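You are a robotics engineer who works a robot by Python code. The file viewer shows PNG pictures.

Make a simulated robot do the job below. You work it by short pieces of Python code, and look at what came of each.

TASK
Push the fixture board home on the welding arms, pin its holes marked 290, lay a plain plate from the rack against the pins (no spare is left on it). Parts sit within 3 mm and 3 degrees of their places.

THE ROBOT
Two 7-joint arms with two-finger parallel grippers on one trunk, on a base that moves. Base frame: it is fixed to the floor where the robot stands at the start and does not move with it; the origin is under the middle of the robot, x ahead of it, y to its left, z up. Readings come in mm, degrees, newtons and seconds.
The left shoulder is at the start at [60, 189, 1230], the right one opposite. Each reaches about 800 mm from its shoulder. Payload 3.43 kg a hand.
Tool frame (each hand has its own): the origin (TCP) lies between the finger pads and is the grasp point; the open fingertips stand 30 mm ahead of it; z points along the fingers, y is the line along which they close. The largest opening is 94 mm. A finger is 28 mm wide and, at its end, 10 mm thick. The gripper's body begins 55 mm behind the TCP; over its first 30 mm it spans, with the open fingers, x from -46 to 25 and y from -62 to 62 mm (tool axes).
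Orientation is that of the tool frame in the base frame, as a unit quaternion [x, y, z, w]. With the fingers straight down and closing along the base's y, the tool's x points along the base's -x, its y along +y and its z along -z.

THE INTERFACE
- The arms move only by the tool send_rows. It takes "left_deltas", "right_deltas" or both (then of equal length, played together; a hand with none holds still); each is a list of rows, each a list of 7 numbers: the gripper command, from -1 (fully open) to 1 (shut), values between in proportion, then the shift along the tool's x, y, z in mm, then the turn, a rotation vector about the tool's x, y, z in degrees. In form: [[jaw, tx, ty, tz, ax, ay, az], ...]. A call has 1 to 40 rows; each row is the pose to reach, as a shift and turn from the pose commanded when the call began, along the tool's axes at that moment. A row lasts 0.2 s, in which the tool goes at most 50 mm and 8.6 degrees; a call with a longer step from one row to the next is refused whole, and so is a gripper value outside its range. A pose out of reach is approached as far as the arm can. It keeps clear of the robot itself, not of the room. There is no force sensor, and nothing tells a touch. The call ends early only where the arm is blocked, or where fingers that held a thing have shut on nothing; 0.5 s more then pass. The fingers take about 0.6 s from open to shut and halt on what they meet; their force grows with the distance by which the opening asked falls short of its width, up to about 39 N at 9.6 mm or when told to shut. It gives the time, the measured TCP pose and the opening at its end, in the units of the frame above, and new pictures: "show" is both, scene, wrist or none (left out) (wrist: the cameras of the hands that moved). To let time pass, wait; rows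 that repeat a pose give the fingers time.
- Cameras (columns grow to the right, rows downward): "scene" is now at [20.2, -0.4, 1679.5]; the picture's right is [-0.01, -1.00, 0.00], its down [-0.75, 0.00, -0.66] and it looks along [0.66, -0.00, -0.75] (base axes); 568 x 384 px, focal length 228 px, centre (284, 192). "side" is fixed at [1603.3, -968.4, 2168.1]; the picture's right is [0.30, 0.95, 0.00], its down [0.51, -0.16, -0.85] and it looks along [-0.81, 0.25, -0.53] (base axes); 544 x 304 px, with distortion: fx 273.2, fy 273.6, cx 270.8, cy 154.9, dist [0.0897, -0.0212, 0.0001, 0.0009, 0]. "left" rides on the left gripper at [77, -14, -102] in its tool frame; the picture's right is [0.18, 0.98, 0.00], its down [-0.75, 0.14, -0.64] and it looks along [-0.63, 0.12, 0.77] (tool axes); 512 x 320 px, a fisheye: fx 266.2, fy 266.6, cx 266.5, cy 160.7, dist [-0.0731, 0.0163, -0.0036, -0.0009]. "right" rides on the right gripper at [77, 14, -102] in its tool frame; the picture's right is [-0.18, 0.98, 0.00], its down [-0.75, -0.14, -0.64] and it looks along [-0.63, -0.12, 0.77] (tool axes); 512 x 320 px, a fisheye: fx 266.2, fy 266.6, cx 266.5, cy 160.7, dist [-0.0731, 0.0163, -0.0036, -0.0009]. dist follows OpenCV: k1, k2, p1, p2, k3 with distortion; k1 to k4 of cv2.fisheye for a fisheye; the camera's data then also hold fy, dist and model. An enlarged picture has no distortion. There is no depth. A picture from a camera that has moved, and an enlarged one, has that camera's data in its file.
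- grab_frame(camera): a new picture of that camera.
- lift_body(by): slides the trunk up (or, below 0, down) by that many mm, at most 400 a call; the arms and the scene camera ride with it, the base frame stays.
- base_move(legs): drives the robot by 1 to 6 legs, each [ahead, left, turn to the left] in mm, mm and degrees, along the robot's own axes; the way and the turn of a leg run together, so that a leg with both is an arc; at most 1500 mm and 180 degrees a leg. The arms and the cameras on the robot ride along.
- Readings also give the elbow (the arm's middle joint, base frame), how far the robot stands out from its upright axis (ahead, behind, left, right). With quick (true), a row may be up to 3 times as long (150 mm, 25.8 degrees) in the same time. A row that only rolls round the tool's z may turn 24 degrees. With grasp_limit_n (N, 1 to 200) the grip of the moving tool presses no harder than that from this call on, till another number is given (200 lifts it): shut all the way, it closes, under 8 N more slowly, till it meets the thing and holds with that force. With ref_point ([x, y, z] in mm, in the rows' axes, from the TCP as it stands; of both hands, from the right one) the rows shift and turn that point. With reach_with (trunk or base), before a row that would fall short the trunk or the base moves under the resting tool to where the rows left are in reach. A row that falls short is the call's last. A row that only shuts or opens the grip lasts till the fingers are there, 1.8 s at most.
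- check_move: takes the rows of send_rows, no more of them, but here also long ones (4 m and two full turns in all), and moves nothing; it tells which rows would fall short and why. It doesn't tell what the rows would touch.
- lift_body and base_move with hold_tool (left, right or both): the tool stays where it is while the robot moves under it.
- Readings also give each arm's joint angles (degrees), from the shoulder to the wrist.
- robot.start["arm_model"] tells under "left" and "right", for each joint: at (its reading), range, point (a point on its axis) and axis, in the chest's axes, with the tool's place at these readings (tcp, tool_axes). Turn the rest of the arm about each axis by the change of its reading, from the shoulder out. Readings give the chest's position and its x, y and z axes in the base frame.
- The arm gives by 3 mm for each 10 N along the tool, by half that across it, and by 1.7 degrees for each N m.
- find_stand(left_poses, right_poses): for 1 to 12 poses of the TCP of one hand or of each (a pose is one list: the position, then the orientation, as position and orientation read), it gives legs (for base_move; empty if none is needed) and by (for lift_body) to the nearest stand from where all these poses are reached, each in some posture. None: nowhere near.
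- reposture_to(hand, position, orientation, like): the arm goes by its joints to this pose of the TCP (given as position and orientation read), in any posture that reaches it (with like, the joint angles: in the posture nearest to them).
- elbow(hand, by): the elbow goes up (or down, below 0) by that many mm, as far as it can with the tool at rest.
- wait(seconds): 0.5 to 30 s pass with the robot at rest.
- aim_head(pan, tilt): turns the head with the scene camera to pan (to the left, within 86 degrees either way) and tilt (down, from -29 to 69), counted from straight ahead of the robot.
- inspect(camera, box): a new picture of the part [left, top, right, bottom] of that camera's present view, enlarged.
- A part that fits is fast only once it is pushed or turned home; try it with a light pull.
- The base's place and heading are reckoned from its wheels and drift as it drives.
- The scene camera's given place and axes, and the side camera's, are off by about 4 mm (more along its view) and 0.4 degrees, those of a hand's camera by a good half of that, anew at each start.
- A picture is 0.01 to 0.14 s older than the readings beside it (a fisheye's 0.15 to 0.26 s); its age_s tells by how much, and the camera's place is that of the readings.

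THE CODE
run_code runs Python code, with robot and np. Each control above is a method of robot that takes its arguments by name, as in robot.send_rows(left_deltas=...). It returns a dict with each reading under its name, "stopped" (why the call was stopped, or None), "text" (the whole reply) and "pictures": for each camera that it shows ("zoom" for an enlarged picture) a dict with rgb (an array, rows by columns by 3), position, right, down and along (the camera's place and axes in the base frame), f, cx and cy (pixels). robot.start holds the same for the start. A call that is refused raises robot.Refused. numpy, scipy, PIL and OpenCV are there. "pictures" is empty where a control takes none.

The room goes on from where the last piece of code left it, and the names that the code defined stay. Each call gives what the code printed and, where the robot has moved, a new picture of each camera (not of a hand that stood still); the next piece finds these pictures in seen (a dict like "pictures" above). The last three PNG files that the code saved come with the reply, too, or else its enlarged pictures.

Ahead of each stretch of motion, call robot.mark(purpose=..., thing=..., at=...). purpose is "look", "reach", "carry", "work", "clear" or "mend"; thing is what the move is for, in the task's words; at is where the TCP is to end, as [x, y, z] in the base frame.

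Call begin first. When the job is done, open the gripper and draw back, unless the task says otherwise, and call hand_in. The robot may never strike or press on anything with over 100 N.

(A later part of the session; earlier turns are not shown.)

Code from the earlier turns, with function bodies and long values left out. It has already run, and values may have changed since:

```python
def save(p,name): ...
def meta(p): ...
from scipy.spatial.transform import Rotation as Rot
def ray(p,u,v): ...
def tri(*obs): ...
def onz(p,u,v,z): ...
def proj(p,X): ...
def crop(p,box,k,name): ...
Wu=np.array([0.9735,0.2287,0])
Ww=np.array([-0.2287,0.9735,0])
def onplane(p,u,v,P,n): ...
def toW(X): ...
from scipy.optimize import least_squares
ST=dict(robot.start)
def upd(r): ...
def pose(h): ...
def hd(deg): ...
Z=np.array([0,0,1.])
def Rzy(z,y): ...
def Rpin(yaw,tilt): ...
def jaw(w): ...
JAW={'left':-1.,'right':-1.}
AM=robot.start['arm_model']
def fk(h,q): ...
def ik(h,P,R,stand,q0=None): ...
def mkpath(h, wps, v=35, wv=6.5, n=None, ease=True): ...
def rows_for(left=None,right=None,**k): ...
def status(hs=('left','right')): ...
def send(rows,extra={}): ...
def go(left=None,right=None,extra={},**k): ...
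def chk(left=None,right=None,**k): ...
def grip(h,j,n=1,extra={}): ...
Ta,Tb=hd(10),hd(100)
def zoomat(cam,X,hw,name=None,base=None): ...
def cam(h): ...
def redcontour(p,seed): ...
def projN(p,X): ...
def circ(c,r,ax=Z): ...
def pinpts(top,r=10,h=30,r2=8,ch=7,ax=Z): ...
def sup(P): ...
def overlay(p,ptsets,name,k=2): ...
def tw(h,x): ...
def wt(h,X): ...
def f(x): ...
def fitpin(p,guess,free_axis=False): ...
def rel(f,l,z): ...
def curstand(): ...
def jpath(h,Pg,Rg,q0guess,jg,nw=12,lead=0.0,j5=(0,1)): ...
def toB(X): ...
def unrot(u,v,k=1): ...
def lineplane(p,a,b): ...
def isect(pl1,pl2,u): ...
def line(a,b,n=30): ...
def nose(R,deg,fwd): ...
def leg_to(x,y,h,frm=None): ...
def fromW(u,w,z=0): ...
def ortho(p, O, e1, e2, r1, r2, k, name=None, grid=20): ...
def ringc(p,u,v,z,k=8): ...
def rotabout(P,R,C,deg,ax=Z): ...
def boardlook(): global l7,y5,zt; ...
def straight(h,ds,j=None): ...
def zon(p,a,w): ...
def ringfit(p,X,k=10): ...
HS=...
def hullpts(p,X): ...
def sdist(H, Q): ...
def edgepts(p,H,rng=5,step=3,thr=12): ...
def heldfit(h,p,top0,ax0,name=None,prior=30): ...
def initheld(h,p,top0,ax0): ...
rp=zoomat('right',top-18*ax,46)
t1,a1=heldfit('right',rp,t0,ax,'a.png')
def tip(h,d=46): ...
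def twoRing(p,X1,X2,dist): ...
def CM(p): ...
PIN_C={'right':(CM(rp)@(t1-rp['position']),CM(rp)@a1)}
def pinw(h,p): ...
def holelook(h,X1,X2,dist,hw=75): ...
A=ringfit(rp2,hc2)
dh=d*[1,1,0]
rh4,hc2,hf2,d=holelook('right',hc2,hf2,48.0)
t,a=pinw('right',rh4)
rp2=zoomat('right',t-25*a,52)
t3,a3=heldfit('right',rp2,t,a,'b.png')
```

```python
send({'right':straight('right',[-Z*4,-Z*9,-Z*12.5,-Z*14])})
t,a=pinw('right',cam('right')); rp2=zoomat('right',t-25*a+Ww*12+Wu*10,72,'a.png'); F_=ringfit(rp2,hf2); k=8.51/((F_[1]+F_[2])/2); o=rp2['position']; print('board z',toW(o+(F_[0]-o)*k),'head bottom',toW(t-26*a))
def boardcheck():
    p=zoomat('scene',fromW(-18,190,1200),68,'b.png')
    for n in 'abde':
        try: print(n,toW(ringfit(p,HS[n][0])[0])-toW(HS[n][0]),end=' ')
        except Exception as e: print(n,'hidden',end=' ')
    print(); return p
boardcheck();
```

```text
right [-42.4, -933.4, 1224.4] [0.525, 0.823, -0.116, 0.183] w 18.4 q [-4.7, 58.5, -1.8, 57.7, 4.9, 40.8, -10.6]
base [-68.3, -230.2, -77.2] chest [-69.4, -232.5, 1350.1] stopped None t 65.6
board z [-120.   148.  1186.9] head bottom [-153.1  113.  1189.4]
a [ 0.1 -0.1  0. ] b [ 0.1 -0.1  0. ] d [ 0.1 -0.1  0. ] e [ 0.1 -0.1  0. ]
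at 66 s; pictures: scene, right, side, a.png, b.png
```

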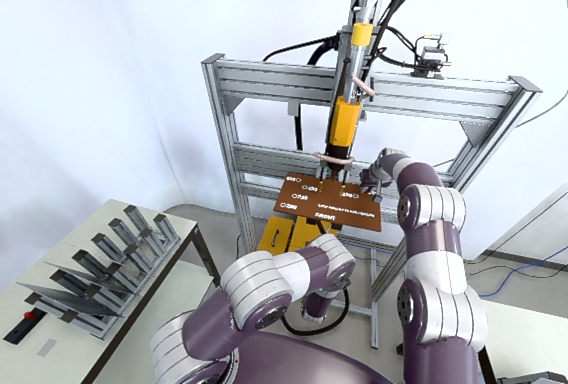

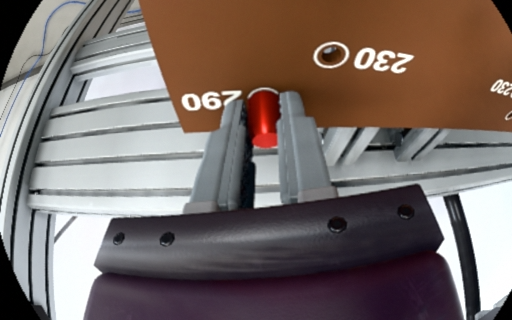

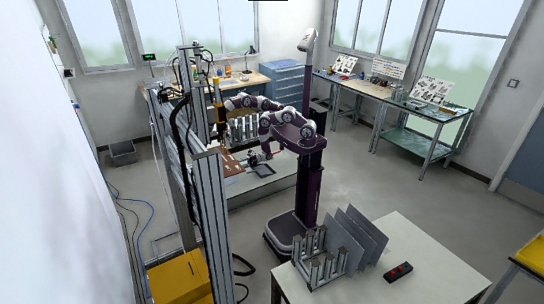

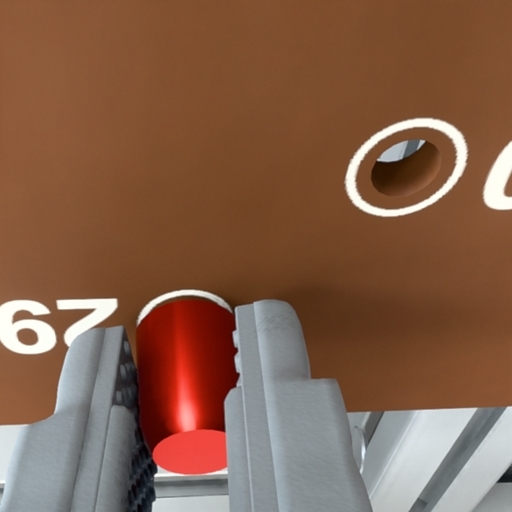

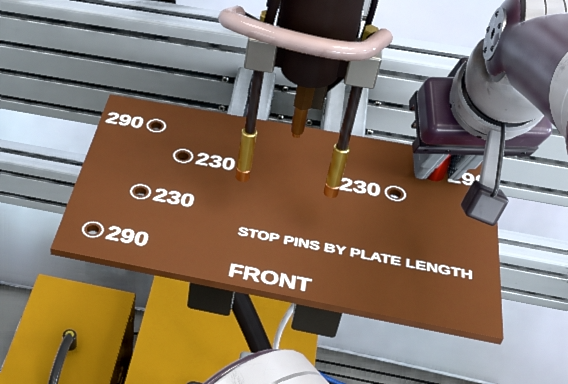

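```python
send({'right':straight('right',[-Z*1.8,-Z*3.4])})
t,a=pinw('right',cam('right')); rp2=zoomat('right',t-25*a+Ww*12+Wu*10,72,'a.png'); F_=ringfit(rp2,hf2); k=8.51/((F_[1]+F_[2])/2); o=rp2['position']; print('board z',toW(o+(F_[0]-o)*k),'head bottom',toW(t-26*a))
boardcheck();
```

```text
right [-42.5, -933.1, 1224.3] [0.525, 0.822, -0.118, 0.185] w 18.4 q [-4.7, 58.7, -1.8, 57.5, 4.9, 40.6, -10.6]
base [-68.3, -230.2, -77.2] chest [-70.9, -229.6, 1349.4] stopped None t 66.2
board z [-118.6  148.4 1190.1] head bottom [-152.1  113.9 1189.6]
a [0. 0. 0.] b [0.1 0.  0. ] d [0.1 0.  0. ] e [ 0. -0.  0.]
at 66 s; pictures: scene, side, a.png, b.png
```

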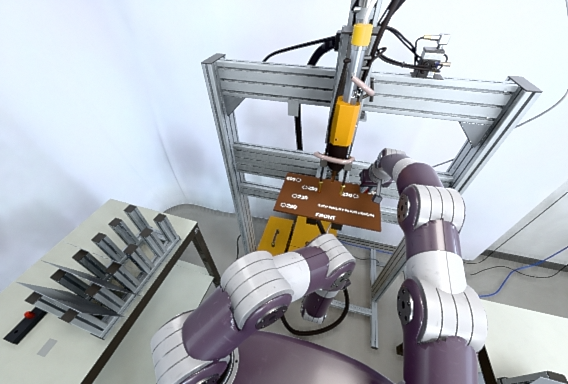

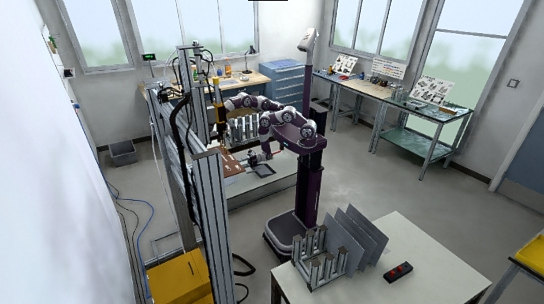

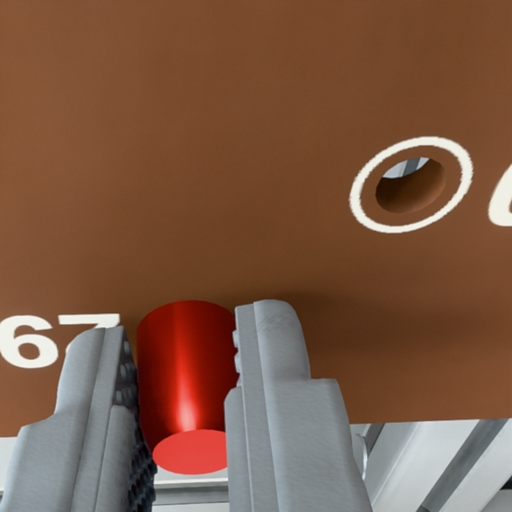

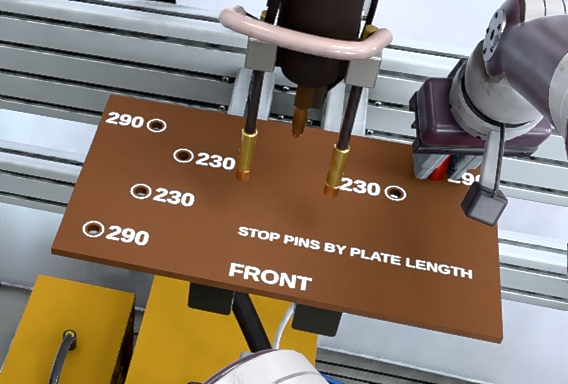

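```python
h0=ST['robot x, y, heading'][2]
Pr,Rr=pose('right'); Pl,Rl=pose('left')
rw=[(Pr+Z*32,Rr),(Pr+Z*65+Ww*50-Wu*18,Rr),(rel(370,-225,1290),Rpin(h0,12))]
def torel(X):
    x,y,h=ST['robot x, y, heading']; d=np.array(X)-[x,y,0]; return np.array([d@hd(h),d@hd(h+90),d[2]])
Pg=rel(380,290,1230); Rg=Rpin(h0+17,25)
for j5 in((0,0.55),(0,0.65),(0,1)):
    lw=jpath('left',Pg,Rg,[17,10,5,120,0,30,0],jaw(46),j5=j5)
    print(np.array([toW(w[0]) for w in lw]).T)
    r=chk(left=lw)
```

```text
goal q [ 17.8  -1.6  25.1 129.4   8.3   2.3  -9. ] 0.0
[[ -11.4    2.5   19.1   38.7   61.2   86.4  119.3  158.7  194.3  225.   250.   268.5]
 [ 322.   302.2  288.   279.4  276.9  280.7  290.6  307.3  330.6  359.6  393.4  430.7]
 [1114.1 1120.9 1129.6 1139.8 1151.2 1163.  1174.8 1186.3 1197.7 1208.8 1219.6 1230. ]]
20 rows: every row is in reach
goal q [ 17.8  -1.6  25.1 129.4   8.3   2.3  -9. ] 0.0
[[  -8.1    8.8   28.3   50.2   74.3  100.4  128.1  158.7  194.3  225.   250.   268.5]
 [ 322.1  302.4  288.2  279.7  277.2  280.8  290.8  307.3  330.6  359.6  393.4  430.7]
 [1114.3 1121.  1129.5 1139.5 1150.6 1162.4 1174.4 1186.3 1197.7 1208.8 1219.6 1230. ]]
20 rows: every row is in reach
goal q [ 17.8  -1.6  25.1 129.4   8.3   2.3  -9. ] 0.0
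[[  -2.    20.9   45.8   72.1   99.4  127.1  154.7  181.5  207.   230.3  251.1  268.5]
 [ 322.4  303.4  289.9  282.2  280.4  284.8  295.2  311.6  333.8  361.3  393.9  430.7]
 [1114.6 1121.3 1129.3 1138.8 1149.3 1160.7 1172.6 1184.7 1196.7 1208.4 1219.5 1230. ]]
20 rows: every row is in reach
at 66 s; pictures: scene, side
```

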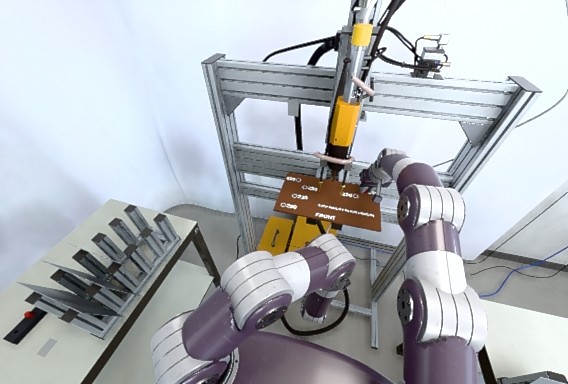

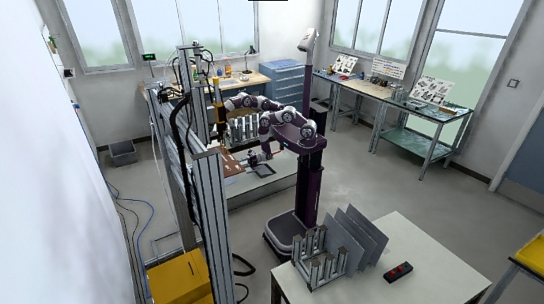

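```python
def Rroll(yaw,tilt,roll): return Rpin(yaw,tilt)*Rot.from_euler('z',roll,degrees=True)
print((Rroll(h0,90,90).inv()*Rl).magnitude(),(Rroll(h0,90,-90).inv()*Rl).magnitude())
def shoulder(h): return np.array(ST['chest position'])+np.array(ST['chest axes']).T@np.array(AM[h]['point'][1])
def inplane(h,ang,r,z): s=shoulder(h); return np.array([s[0],s[1],z])+hd(ang)*r
sgn=90 if (Rroll(h0,90,90).inv()*Rl).magnitude()<1 else -90
ang=h0+20
lw=[(inplane('left',ang,400,1170),Rroll(ang,50,sgn*0.4),jaw(46)),(inplane('left',ang,375,1245),Rroll(ang,20,0),jaw(46))]
for w in lw: print(toW(w[0]),ik('left',w[0],w[1],curstand(),[20,20,20,110,0,0,0])[0])
r=chk(left=lw+[(inplane('left',ang,580,1245),Rroll(ang,25,0))])
r=chk(left=lw,right=rw)
rows=rows_for(left=lw,right=rw)
print(np.array([toW(Pl+Rl.apply(x[1:4])) for x in rows['left']]).T)
print(np.array([toW(Pr+Rr.apply(x[1:4])) for x in rows['right']]).T)
```

```text
3.1334759996295136 0.041370819959515
[ 301.  376. 1170.] [ 19.6  14.1  39.7 123.1   0.4 -46.8  36. ]
[ 292.6  399.5 1245. ] [ 19.7   7.   16.8 121.2  -0.5  15.1   0.7]
28 rows: left hand would fall short: row 19, 20, 21, 22, 23, 24, 25, 26, 27, 28 (row 19: the arm can't take that pose from this posture; short by 6.0 mm and 5.0 degrees; another posture of the arm reaches the last pose; with reach_with the robot looks for a place from which the rows are in reach)
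21 rows: left hand would fall short: row 19, 20, 21 (row 19: the arm can't take that pose from this posture; short by 8.0 mm and 4.0 degrees; another posture of the arm reaches the last pose; with reach_with the robot looks for a place from which the rows are in reach)
[[  -4.2   32.    75.5  116.7  155.   190.1  221.3  248.1  270.   286.4  297.   301.   301.9  302.6  302.9  302.7  301.9  300.2  297.5  294.5  292.6]
 [ 347.7  349.6  351.9  354.1  356.4  358.6  361.   363.5  366.3  369.2  372.5  376.1  379.8  383.5  387.   390.2  393.1  395.7  397.7  399.   399.5]
 [1110.9 1113.8 1117.9 1122.4 1127.3 1132.6 1138.2 1144.2 1150.3 1156.8 1163.4 1170.2 1177.5 1185.3 1193.8 1202.8 1212.3 1222.1 1232.4 1240.7 1245. ]]
[[-154.4 -154.4 -155.4 -160.8 -168.1 -174.2 -179.5 -184.9 -190.2 -195.5 -200.7 -205.9 -211.1 -216.1 -221.2 -226.2 -231.1 -236.  -240.8 -244.6 -246.5]
 [ 122.7  122.7  125.2  139.8  160.   178.1  194.9  211.9  229.2  246.7  264.6  282.7  301.2  319.9  339.   358.5  378.3  398.6  419.2  436.   444.5]
 [1233.2 1249.2 1264.1 1277.6 1287.1 1289.3 1289.4 1289.5 1289.6 1289.7 1289.8 1289.8 1289.9 1289.9 1289.9 1290.  1290.  1290.  1290.  1290.  1290. ]]
at 66 s; pictures: scene, side
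```

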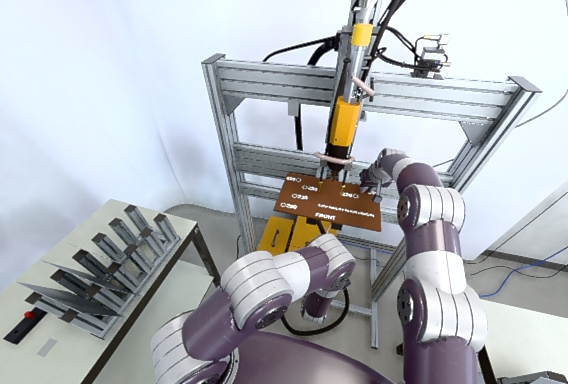

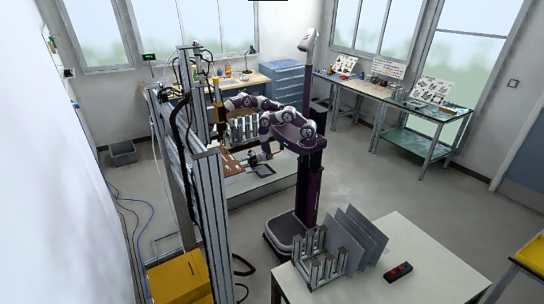

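```python
robot.mark(purpose='clear',thing='first pin',at=rel(370,-225,1290).tolist())
rw=[(Pr+Z*32,Rr,jaw(44)),(Pr+Z*62+Ww*50-Wu*18,Rr),(rel(400,-225,1290),Rpin(h0,25))]
JAW['right']=jaw(44)
rows=rows_for(right=rw); rows['right']=[[jaw(44),0,0,0,0,0,0]]+rows['right']
send(rows)
p=boardcheck(); x,e=fitpin(p,HS['c'][0]+Z*26); print('pin',toW(x),e)
def simj(h,q0,qg,stand,n=10):
    x,y,hdg,zc=stand; Rb=Rot.from_euler('z',hdg,degrees=True); o=np.array([x,y,zc])+Rb.apply([2,-2,0]); q0=np.array(q0,float)
    for t in np.linspace(0,1,n+1):
        p,Rm,pts=fk(h,q0+(qg-q0)*t); P=Rb.apply(p)+o; tipp=Rb.apply(p+30*Rm[:,2])+o; c=Rb.apply(p+Rm@[90,0,-102])+o
        print(round(t,1),'tip W',toW(tipp),'ab',np.array([tipp@Ta,tipp@Tb]),'cam z',round(c[2]))
stand2=(165,-70,-77.2,1350)
pin2=np.array([921.6,-42.3,895]); pin3=np.array([931.6,-96,895])
for pn,yw in((pin2,-40),(pin3,-60)):
    print(ik('left',pn-hd(yw)*8+Z*11,Rpin(yw,25),stand2,[80,80,0,50,30,30,0])[:2])
Pg=pin2-hd(-40)*70+Z*300
qg,e,_=ik('left',Pg,Rpin(-40,25),stand2,[80,50,0,70,30,30,0]); print(qg,e)
simj('left',ST['left_joint angles'],qg,stand2)
```

```text
right [-197.4, -669.6, 1287.6] [0.607, 0.765, -0.134, 0.169] w 43.6 q [6.8, -4.0, 15.5, 128.2, 11.1, 15.7, -17.3]
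base [-68.3, -230.2, -77.2] chest [-71.3, -229.8, 1349.2] stopped None t 69.6
a [0.1 0.3 0. ] b [0.3 0.2 0. ] d [0.2 0.2 0. ] e [0.2 0.2 0. ] 
pin [-142.7  138.6 1232.5] 0.5630443089907511
(array([ 89.9,  85.7,  24.2,  30. ,  40.7,  30.9, -86.4]), np.float64(0.006505429154777653))
(array([ 85.6, 101.5,   2.5,  27.9,  34.5,  43.8, -92.7]), np.float64(0.0037214334714423813))
[ 96.   38.2  13.8  82.4  36.2  37.7 -86.3] 0.0049420193446207275
0.0 tip W [ 244.3  417.1 1110.2] ab [ 177.6 -595.2] cam z 1109
0.1 tip W [ 338.7  364.2 1088.2] ab [ 274.8 -642.6] cam z 1087
0.2 tip W [ 440.5  336.5 1070.4] ab [ 378.1 -664.6] cam z 1072
0.3 tip W [ 543.7  333.1 1058.1] ab [ 481.3 -662.2] cam z 1067
0.4 tip W [ 643.3  352.6 1052.5] ab [ 579.6 -637.1] cam z 1073
0.5 tip W [ 735.2  393.1 1054.2] ab [ 669.1 -591.5] cam z 1089
0.6 tip W [ 815.5  452.7 1063.4] ab [ 746.  -527.5] cam z 1115
0.7 tip W [ 880.7  528.8 1080. ] ab [ 806.7 -447.9] cam z 1146
0.8 tip W [ 926.9  618.2 1103.4] ab [ 847.8 -356. ] cam z 1180
0.9 tip W [ 950.9  716.6 1133. ] ab [ 866.3 -256.5] cam z 1215
1.0 tip W [ 950.6  818.3 1167.8] ab [ 860.3 -154.9] cam z 1249
at 70 s; pictures: scene, right, side, b.png
```

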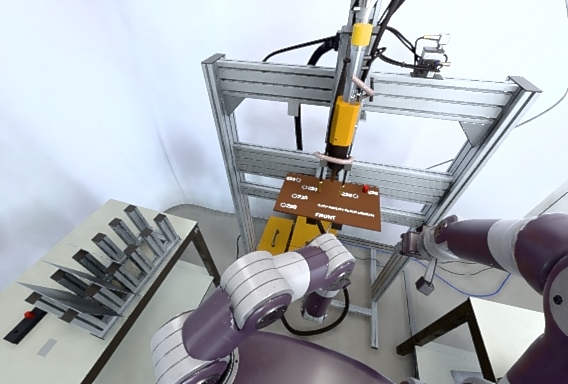

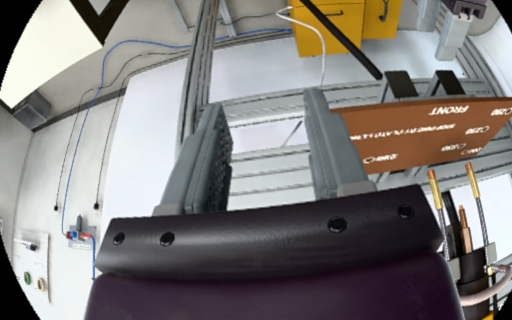

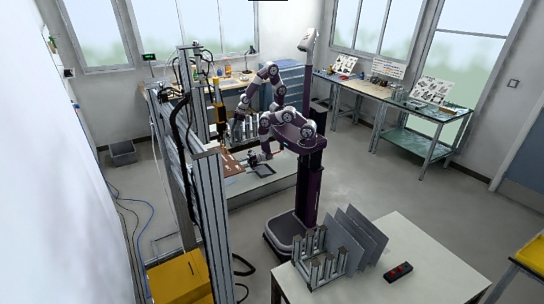

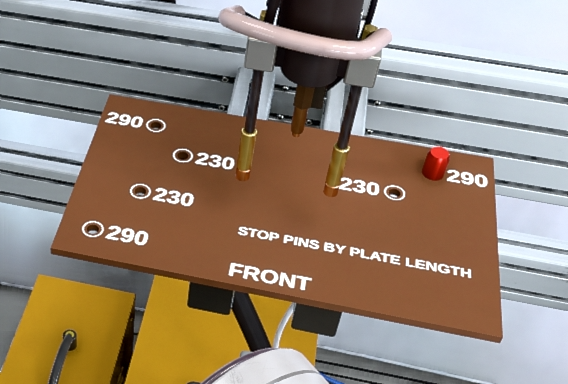

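```python
WSTAND=list(ST['robot x, y, heading']); y10=p
sideW=zoomat('side',fromW(20,260,1180),45)
robot.mark(purpose='reach',thing='second pin',at=(pin2-hd(-40)*8+Z*11).tolist())
r=upd(robot.base_move(legs=[leg_to(178,-80,-77.2)])); status()
h0=ST['robot x, y, heading'][2]
Pg=inplane('left',h0+38,350,1270); Rg=Rpin(-55,20)
qg,e,_=ik('left',Pg,Rg,curstand(),[45,5,5,120,30,30,-40]); print(Pg,qg,e)
simj('left',ST['left_joint angles'],qg,curstand())
```

```text
left [283.6, -532.1, 1108.1] [0.091, -0.7, 0.702, -0.094] w 47.7 q [-43.8, 55.7, 43.0, 89.0, 46.7, -95.5, 95.3]
right [51.9, -515.4, 1286.8] [0.608, 0.764, -0.135, 0.168] w 43.6 q [6.8, -3.9, 15.4, 128.2, 10.9, 15.8, -17.1]
base [179.8, -71.9, -77.5] chest [180.4, -76.4, 1349.7] stopped None t 72.1
[ 647.6 -315.7 1270. ] [ 41.7   5.3   8.9 127.6  18.8  20.3 -35.8] 0.0012363631010816366
0.0 tip W [ 255.9  411.5 1109.8] ab [ 189.6 -600.1] cam z 1109
0.1 tip W [ 301.3  372.7 1109.9] ab [ 237.1 -636.3] cam z 1113
0.2 tip W [ 351.2  346.  1113.5] ab [ 288.3 -660.1] cam z 1122
0.3 tip W [ 403.5  332.  1121. ] ab [ 341.3 -671.2] cam z 1135
0.4 tip W [ 456.1  330.9 1132.1] ab [ 394.  -669.4] cam z 1153
0.5 tip W [ 507.   342.6 1146.5] ab [ 444.1 -654.8] cam z 1176
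0.6 tip W [ 553.8  366.6 1163.4] ab [ 489.5 -628.2] cam z 1204
0.7 tip W [ 594.5  402.1 1182.1] ab [ 528.1 -590.5] cam z 1235
0.8 tip W [ 626.8  447.5 1201.8] ab [ 557.8 -543.3] cam z 1268
0.9 tip W [ 649.   500.8 1221.9] ab [ 577.  -488.9] cam z 1302
1.0 tip W [ 659.4  559.4 1241.8] ab [ 584.1 -429.8] cam z 1335
at 72 s; pictures: scene, right, left, side, 250_zoom.png
```

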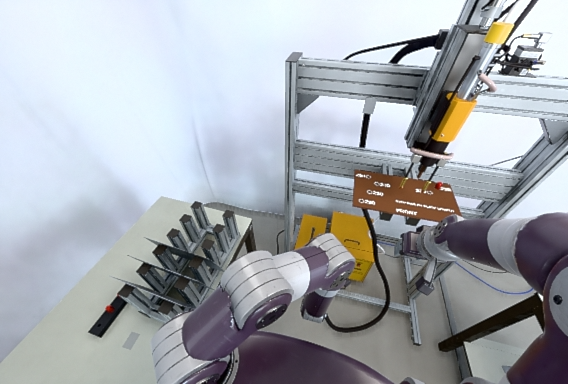

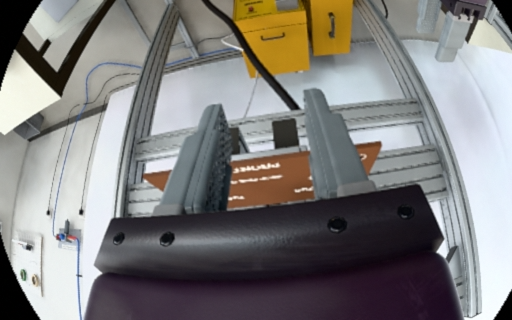

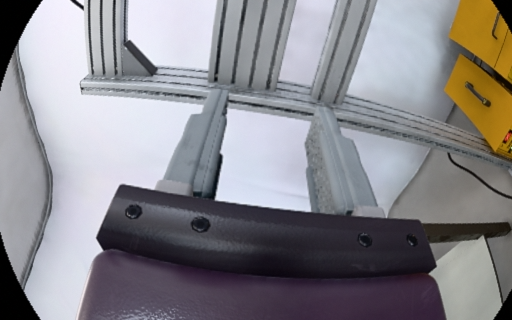

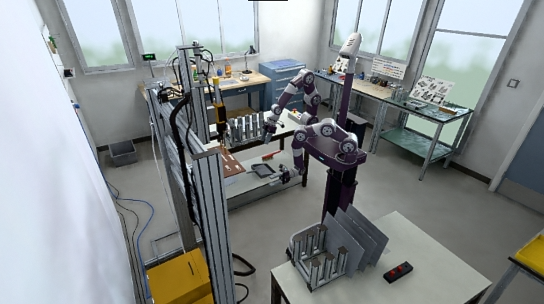

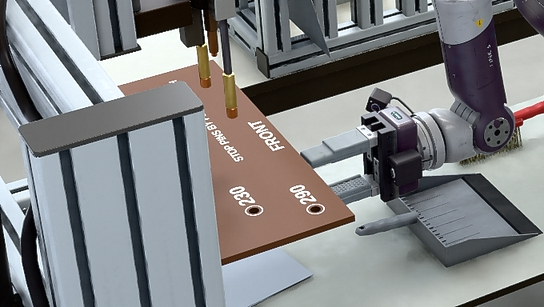

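```python
z15=zoomat('scene',[880,-110,930],50,'a.png')
print('pred',proj(z15,pin2),proj(z15,[870,-112,1075]),proj(z15,[590,-160,1075]))
c=redcontour(z15,proj(z15,pin2))
s=least_squares(lambda x:sup(projN(z15,pinpts(np.array([x[0],x[1],894.]),10,26,8,6.7)))-sup(c),pin2[:2]); print('pin2',s.x,np.std(s.fun))
z16=zoomat('scene',[740,-250,1000],75,'b.png')
r=upd(robot.reposture_to(hand='left',position=Pg.tolist(),orientation=Rg.as_quat().tolist(),like=qg.tolist())); status()
```

```text
pred [175.8 279.1] [175.3 101.8] [597.9 261.8]
pin2 [926.7 -52.4] 0.2518543450918672
left [648.8, -316.3, 1270.1] [0.456, 0.873, -0.08, 0.153] w 47.7 q [42.2, 3.0, 13.1, 124.8, 18.6, 21.3, -36.2]
right [51.8, -515.4, 1286.6] [0.608, 0.764, -0.135, 0.168] w 43.6 q [6.8, -3.9, 15.4, 128.2, 10.9, 15.8, -17.1]
base [179.8, -72.0, -77.5] chest [180.4, -76.4, 1349.7] stopped None t 75.3
at 75 s; pictures: scene, left, side, a.png, b.png
```

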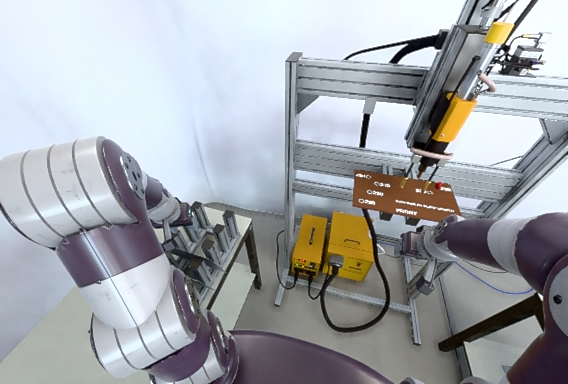

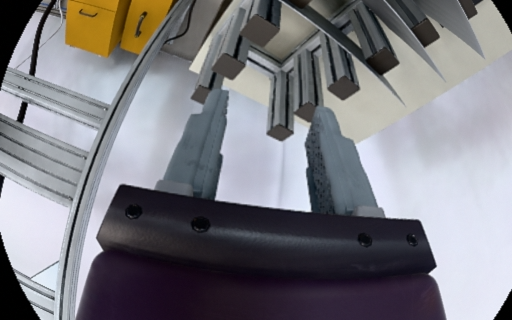

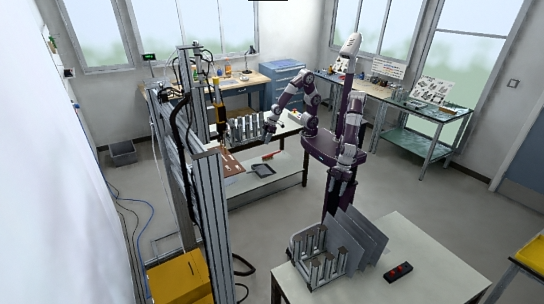

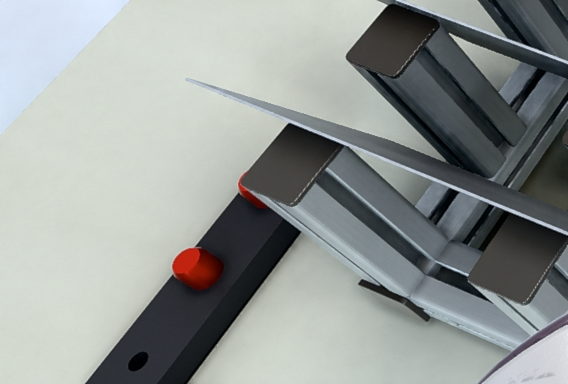

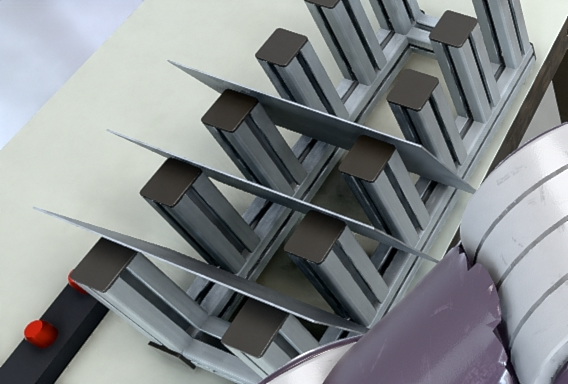

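```python
print('plate corner',onz(z15,185,78,1075),'post',[onz(z15,*a,1022) for a in[(240,187),(295,206)]])
pin2=np.array([925.,-52,894]); Rp=Rpin(-55,25)
lw=[([820,-75,1215],Rp),(pin2-hd(-55)*70+Z*215,Rp),(pin2-hd(-55)*24+Z*62,Rp,jaw(44))]
r=chk(left=lw+[(pin2-hd(-55)*8+Z*11,Rp)])
if 'every row' in r['text']:
    go(left=lw,v=40)
    lp=zoomat('left',pin2-13*Z,60); x,e=fitpin(lp,pin2); print(x,e,wt('left',lp['position'])); overlay(lp,[pinpts(x,10,26,8,6.7)],'a.png')
    zoomat('side',pin2+Z*80,45,'b.png')
```

```text
plate corner [ 878.4 -123.6 1075. ] post [array([ 835.8,  -98.5, 1022. ]), array([ 797.4, -106.3, 1022. ])]
23 rows: every row is in reach
left [911.1, -30.8, 956.8] [0.451, 0.866, -0.101, 0.191] w 45.0 q [93.0, 78.7, 13.6, 51.4, 43.4, 35.5, -106.1]
base [179.7, -72.0, -77.5] chest [180.7, -75.9, 1351.4] stopped None t 79.6
[926.3 -54.7 898.4] 0.7829937997284108 [  77.1  -14.8 -101.5]
at 80 s; pictures: scene, left, side, a.png, b.png
```

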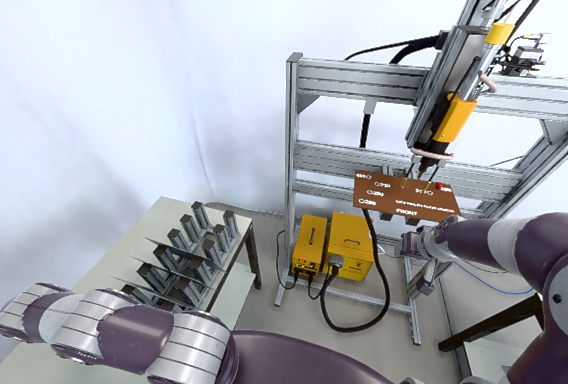

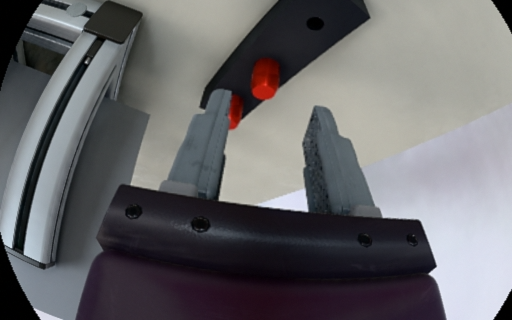

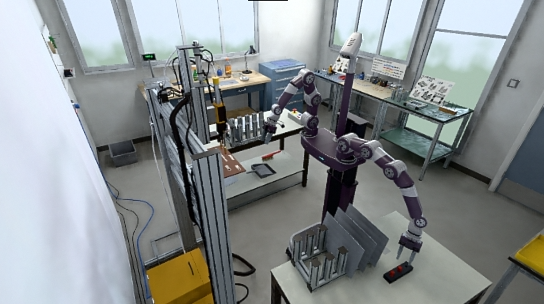

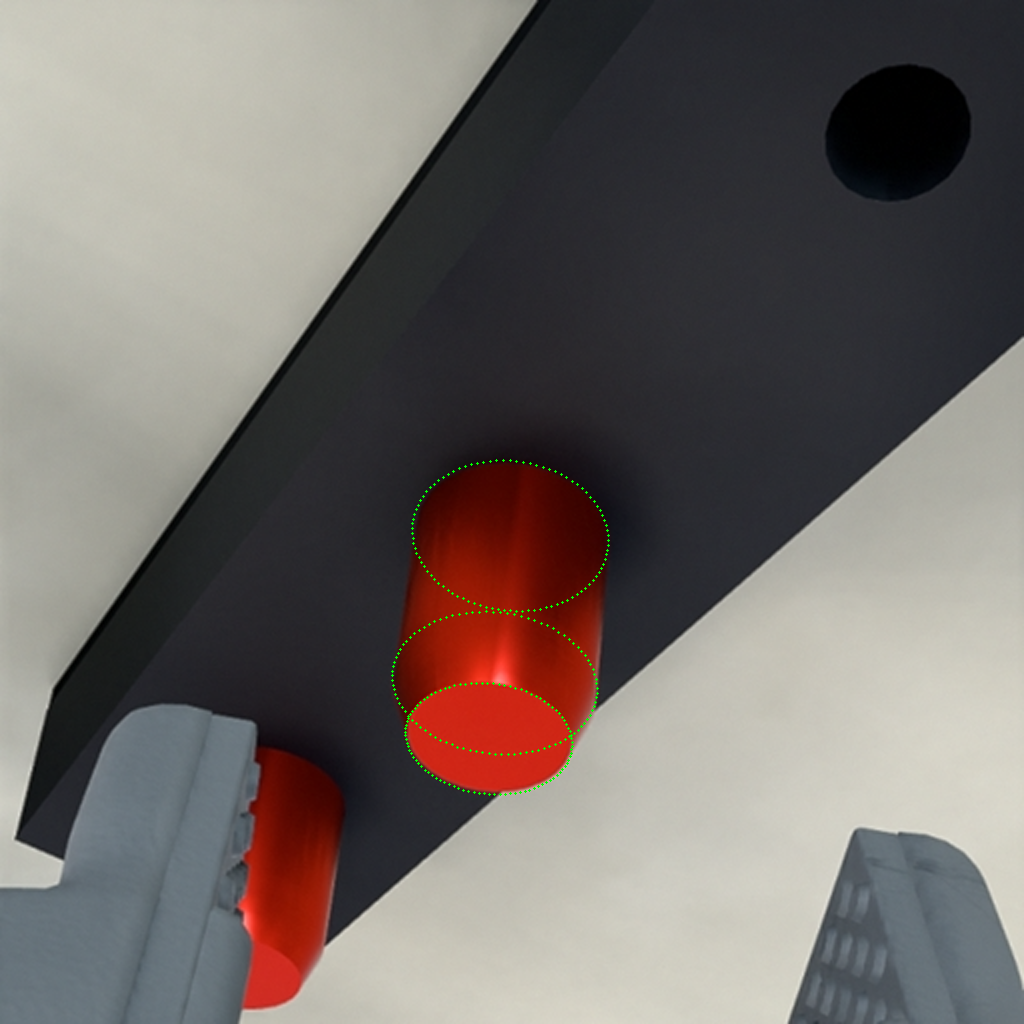

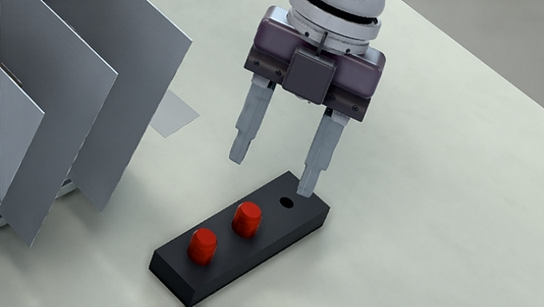

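```python
def freefit(p,top0,name=None,keep=None):
    x=np.array(top0,float)
    for rng in(5,2.5):
        P=[pinpts(x,10,26,8,6.7),circ(x,8)]; Q=[]
        for X in P:
            e,n=edgepts(p,hullpts(p,X),rng,thr=5); Q.append(e if keep is None else e[keep(e,n)])
        s=least_squares(lambda x:np.r_[sdist(hullpts(p,pinpts(x,10,26,8,6.7)),Q[0]),sdist(hullpts(p,circ(x,8)),Q[1])],x,loss='soft_l1',f_scale=.4); x=s.x
    if name: overlay(p,[pinpts(x,10,26,8,6.7)],name)
    return x,np.median(abs(s.fun))
x,e=freefit(lp,x); print(x,e)
hh=onz(lp,898/2,132/2,x[2]-26); print('spacing',np.linalg.norm((hh-x)[:2]))
NOM={'left':np.array([77,-14,-102.]),'right':np.array([77,14,-102.])}
def fix(h,p,X): return np.array(X)+tw(h,NOM[h])-p['position']
print(fix('left',lp,x))
```

```text
[927.5 -55.9 896.8] 0.30394049168209825
spacing 55.11627040404961
[928.1 -55.4 897.3]
at 80 s; pictures: none, as the robot has not moved
```

```python
top=np.array([927.8,-55.6,897.]); Rn=pose('left')[1]
rows=rows_for(left=[(top-hd(-55)*10+Z*35,Rp,jaw(38)),(top-hd(-55)*8+Z*11,Rp,jaw(34))],v=15)
rows['left'].append([1.0]+rows['left'][-1][1:])
send(rows)
lp2=zoomat('left',top-18*Z,46); t0=initheld('left',lp2,top,Z); t1,a1=heldfit('left',lp2,t0,Z,'a.png',prior=300); print(t1,a1*57.3,wt('left',fix('left',lp2,t1)))
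```

```text
left [923.2, -49.2, 905.8] [0.45, 0.866, -0.102, 0.193] w 18.5 q [90.7, 93.2, 7.7, 39.1, 40.8, 37.4, -100.5]
base [179.7, -72.0, -77.5] chest [180.8, -75.8, 1351.4] stopped None t 82.1
fit rms 0.12 [91, 89, 0] [-0.07, 0.01]
[928.6 -53.3 896.1] [ 0.8 -0.1 57.3] [-2.5  2.2 11.1]
at 82 s; pictures: scene, left, side, a.png
```

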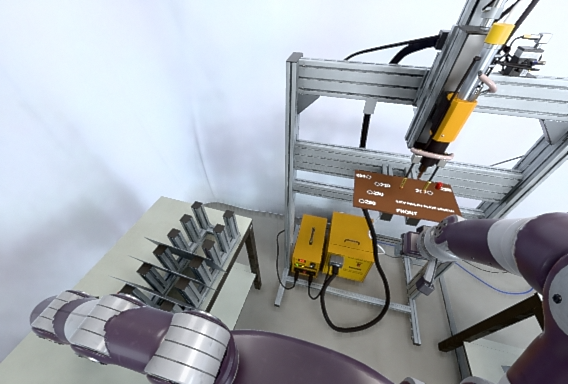

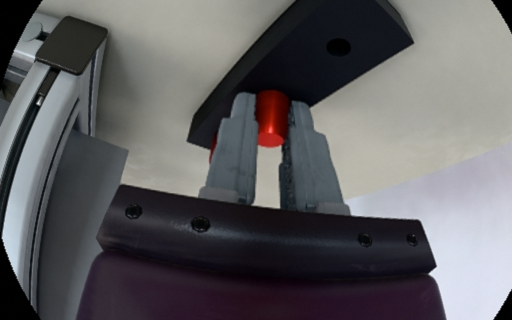

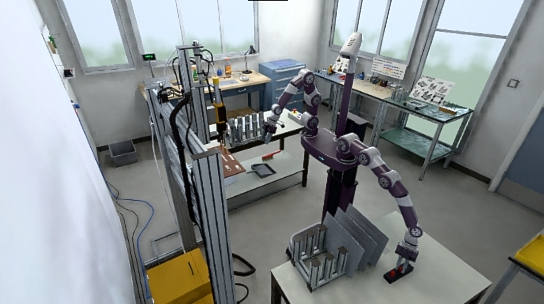

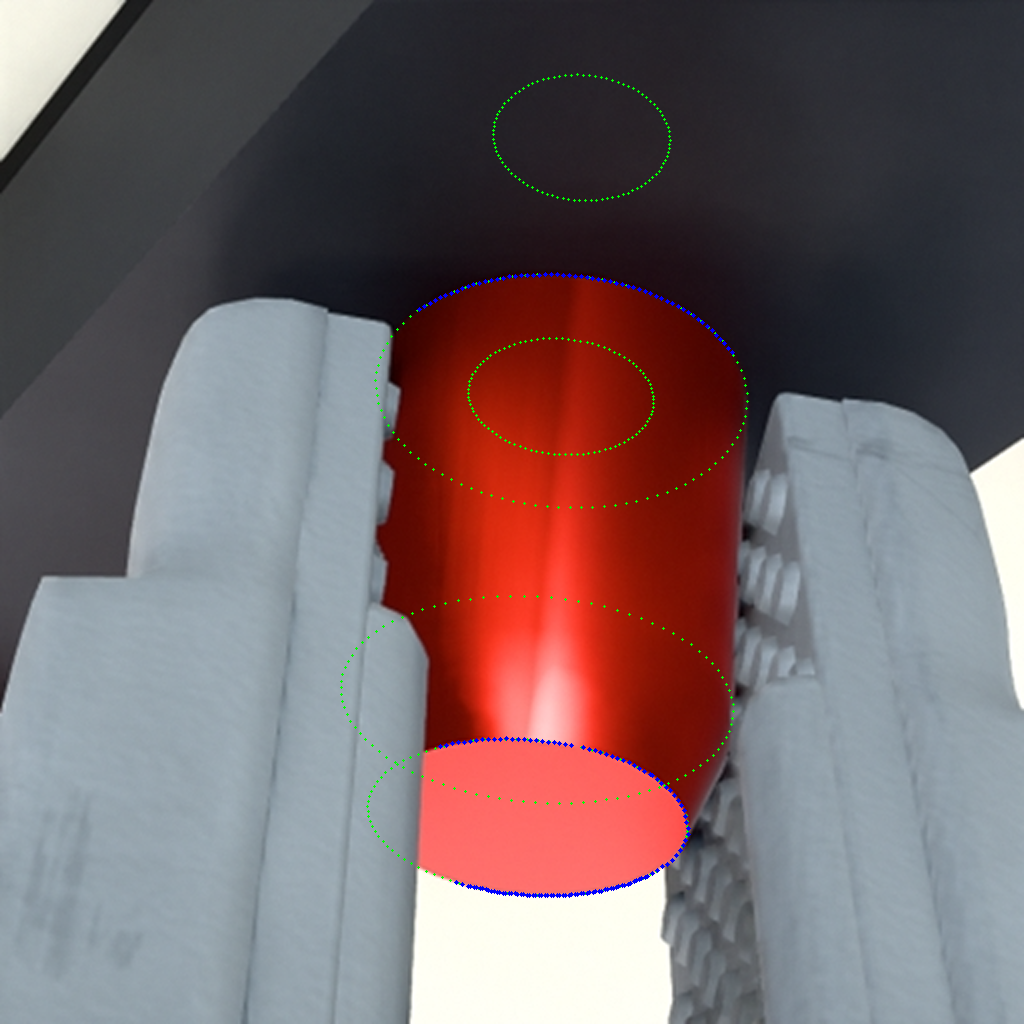

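```python
TSTAND=list(ST['robot x, y, heading']); pin2_l=t1.copy()
Pl,Rl=pose('left'); Rb_=Rpin(-89,25)
robot.mark(purpose='carry',thing='second pin',at=(HS['b'][0]+Ww*7+Z*37).tolist())
lw=[(Pl+Z*25,Rl),(Pl+Z*55,Rl),(pin2-hd(-55)*65+Z*215,Rl),([800,-85,1220],Rpin(-58,25)),([610,-420,1285],Rpin(-72,25)),(rel(608,-5,1288),Rb_)]
rows=rows_for(left=lw,v=44); rows['left']=straight('left',[Z*5])+rows['left']
r=robot.check_move(left_deltas=rows['left']); print(len(rows['left']),r['text']); print(np.array([Rl.apply(x[1:4]) for x in rows['left']])[:10])
if 'every row' in r['text']:
    send(rows)
    r=upd(robot.base_move(legs=[leg_to(*fromW(142,772)[:2],-77.3)])); status(); print(toW(pose('left')[0]))
    lh=zoomat('left',HS['b'][0]*.6+HS['e'][0]*.4,70,'a.png'); y11=zoomat('scene',fromW(20,190,1200),80,'b.png')
```

```text
33 every row is in reach
[[ -0.   -0.    5. ]
 [ -0.   -0.   15.3]
 [  0.   -0.   46. ]
 [ -1.7   4.4  83.4]
 [ -8.4  19.2 120.7]
 [-18.5  36.8 156.6]
 [-30.3  48.9 189.9]
 [-43.4  48.  220.4]
 [-62.1  33.4 251.2]
 [-84.4  10.4 279.7]]
left [304.4, -670.2, 1283.6] [0.683, 0.697, -0.149, 0.157] w 18.5 q [-21.0, 41.4, 0.8, 75.5, -7.0, 37.9, 14.3]
base [179.7, -72.0, -77.5] chest [179.4, -78.0, 1351.3] stopped None t 89.9
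left [222.6, -830.7, 1283.6] [0.684, 0.698, -0.147, 0.154] w 18.5 q [-20.9, 41.5, 0.6, 75.3, -6.8, 38.4, 14.0]
right [-33.2, -676.3, 1287.5] [0.607, 0.765, -0.134, 0.168] w 43.6 q [6.8, -5.4, 18.1, 127.1, 11.1, 15.8, -17.3]
base [90.0, -234.0, -77.3] chest [93.4, -237.7, 1352.7] stopped None t 92.1
[ 127.1  161.7 1283.6]
at 92 s; pictures: scene, right, left, side, a.png, b.png
```

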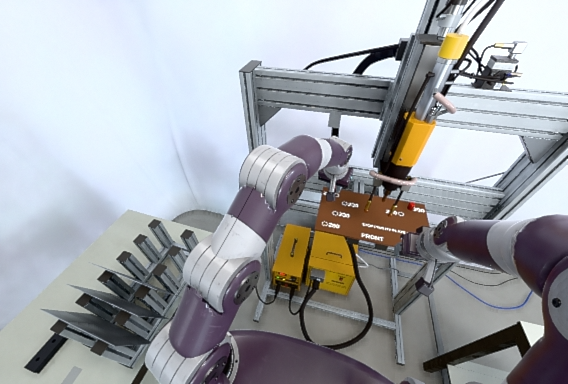

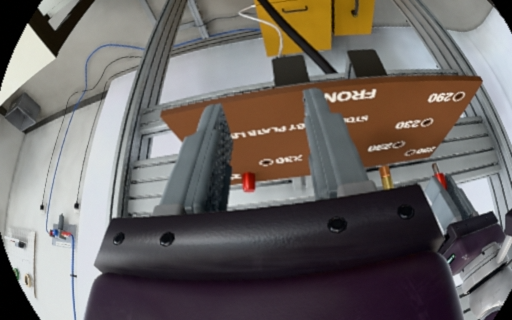

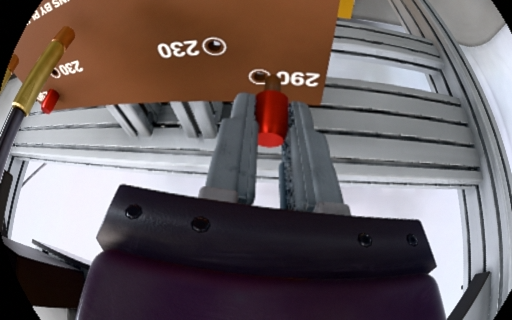

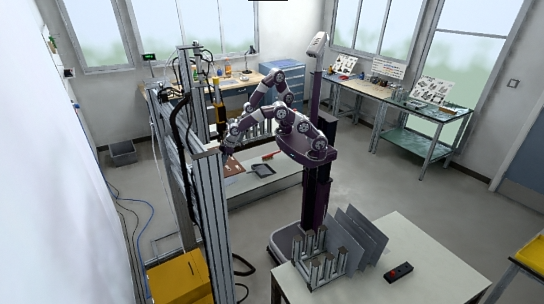

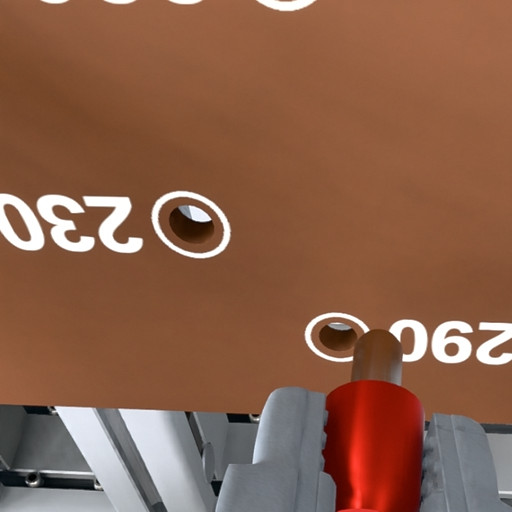

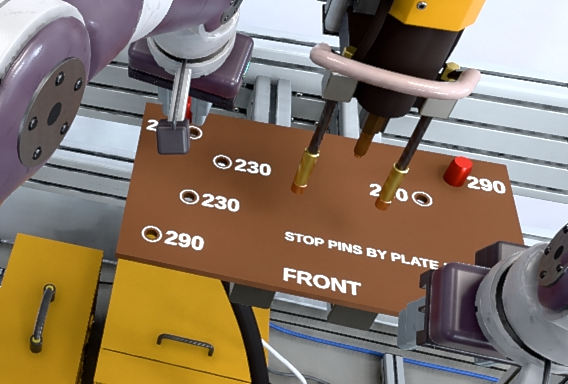

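```python
PIN_C['left']=(CM(lp2)@(t1-lp2['position']),CM(lp2)@a1)
t,a=pinw('left',lh); lp3=zoomat('left',t-18*a,46); t1,a1=heldfit('left',lp3,t,a,'a.png',prior=300); print(toW(t),toW(t1),a*57.3,a1*57.3)
PIN_C['left']=(CM(lp3)@(t1-lp3['position']),CM(lp3)@a1)
hb,he=twoRing(lh,onz(lh,337,337,1187),onz(lh,191,225,1187),48.0); print(toW(hb),toW(he))
d=hb-(t1-46*a1); print(toW(hb)-toW(t1-46*a1))
print('scene e',toW(ringfit(y11,onz(y11,222,162,1186))[0]))
```

```text
fit rms 0.1 [89, 88, 35] [-0.08, -0.06, 0.3]
[ 128.2  154.6 1273. ] [ 128.2  154.6 1273. ] [ 0.2 -1.2 57.3] [ 0.1 -1.3 57.3]
rings [(8.439, 76), (8.444, 96)]
[ 114.2  115.2 1189.4] [  81.4  150.3 1189.4]
[-14.2 -40.3 -37.7]
scene e [  81.5  150.2 1186. ]
at 92 s; pictures: a.png
```

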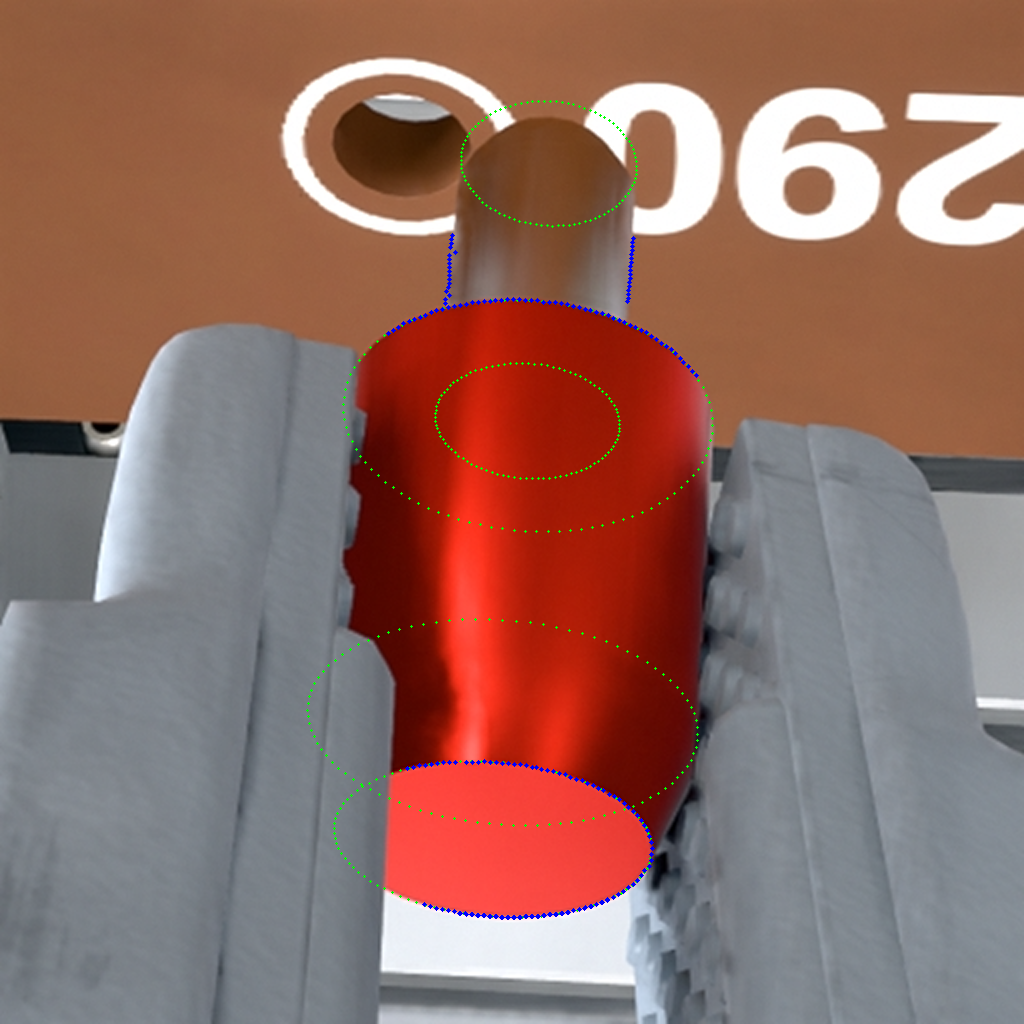

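```python
def ringw(p,X):
    A=ringfit(p,X); k=8.505/((A[1]+A[2])/2); o=p['position']; return o+(A[0]-o)*k,A[3]
def holelook(h,X1,X2,hw=72):
    p=zoomat(h,X1*0.6+X2*0.4,hw); A,n1=ringw(p,X1); B_,n2=ringw(p,X2); z=(A[2]+B_[2])/2; o=p['position']
    print('z',round(A[2],2),round(B_[2],2),n1,n2,end=' ')
    A=o+(A-o)*(z-o[2])/(A[2]-o[2]); t,a=pinw(h,p); t=t-46*a
    print('hole',toW(A),'tip',toW(t),'diff',np.round(toW(A)-toW(t),2).tolist(),'axis',np.round(a*57.3,1))
    overlay(p,[circ(A,5.3),circ([t[0],t[1],A[2]],2.5)],'a.png'); return p,A,B_,A-t
_,hb,he,d=holelook('left',hb,he)
Pl,Rl=pose('left'); tp=fix('left',lp3,t1-46*a1)
axr=np.cross(a1,Z); P2,R2=rotabout(Pl,Rl,tp,0.9,axr/np.linalg.norm(axr))
go(left=[(P2+d*[.8,.8,0]+Z*(d[2]+20),R2),(P2+d+Z*6,R2)],v=15)
_,hb,he,d=holelook('left',hb,he)
```

```text
z 1188.29 1188.29 76 96 hole [ 114.1  114.1 1188.3] tip [ 128.4  155.6 1227. ] diff [-14.31, -41.51, -38.73] axis [ 0.1 -1.3 57.3]
left [218.4, -873.2, 1250.4] [0.681, 0.698, -0.152, 0.159] w 18.5 q [-20.7, 53.3, -1.3, 62.5, -6.6, 40.5, 13.5]
base [90.1, -233.8, -77.2] chest [93.9, -238.1, 1351.9] stopped None t 93.5
z 1187.51 1187.3 79 96 hole [ 111.9  111.4 1187.4] tip [ 114.   113.9 1194.6] diff [-2.02, -2.56, -7.2] axis [-0.  -0.4 57.3]
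at 93 s; pictures: scene, left, side, a.png
```

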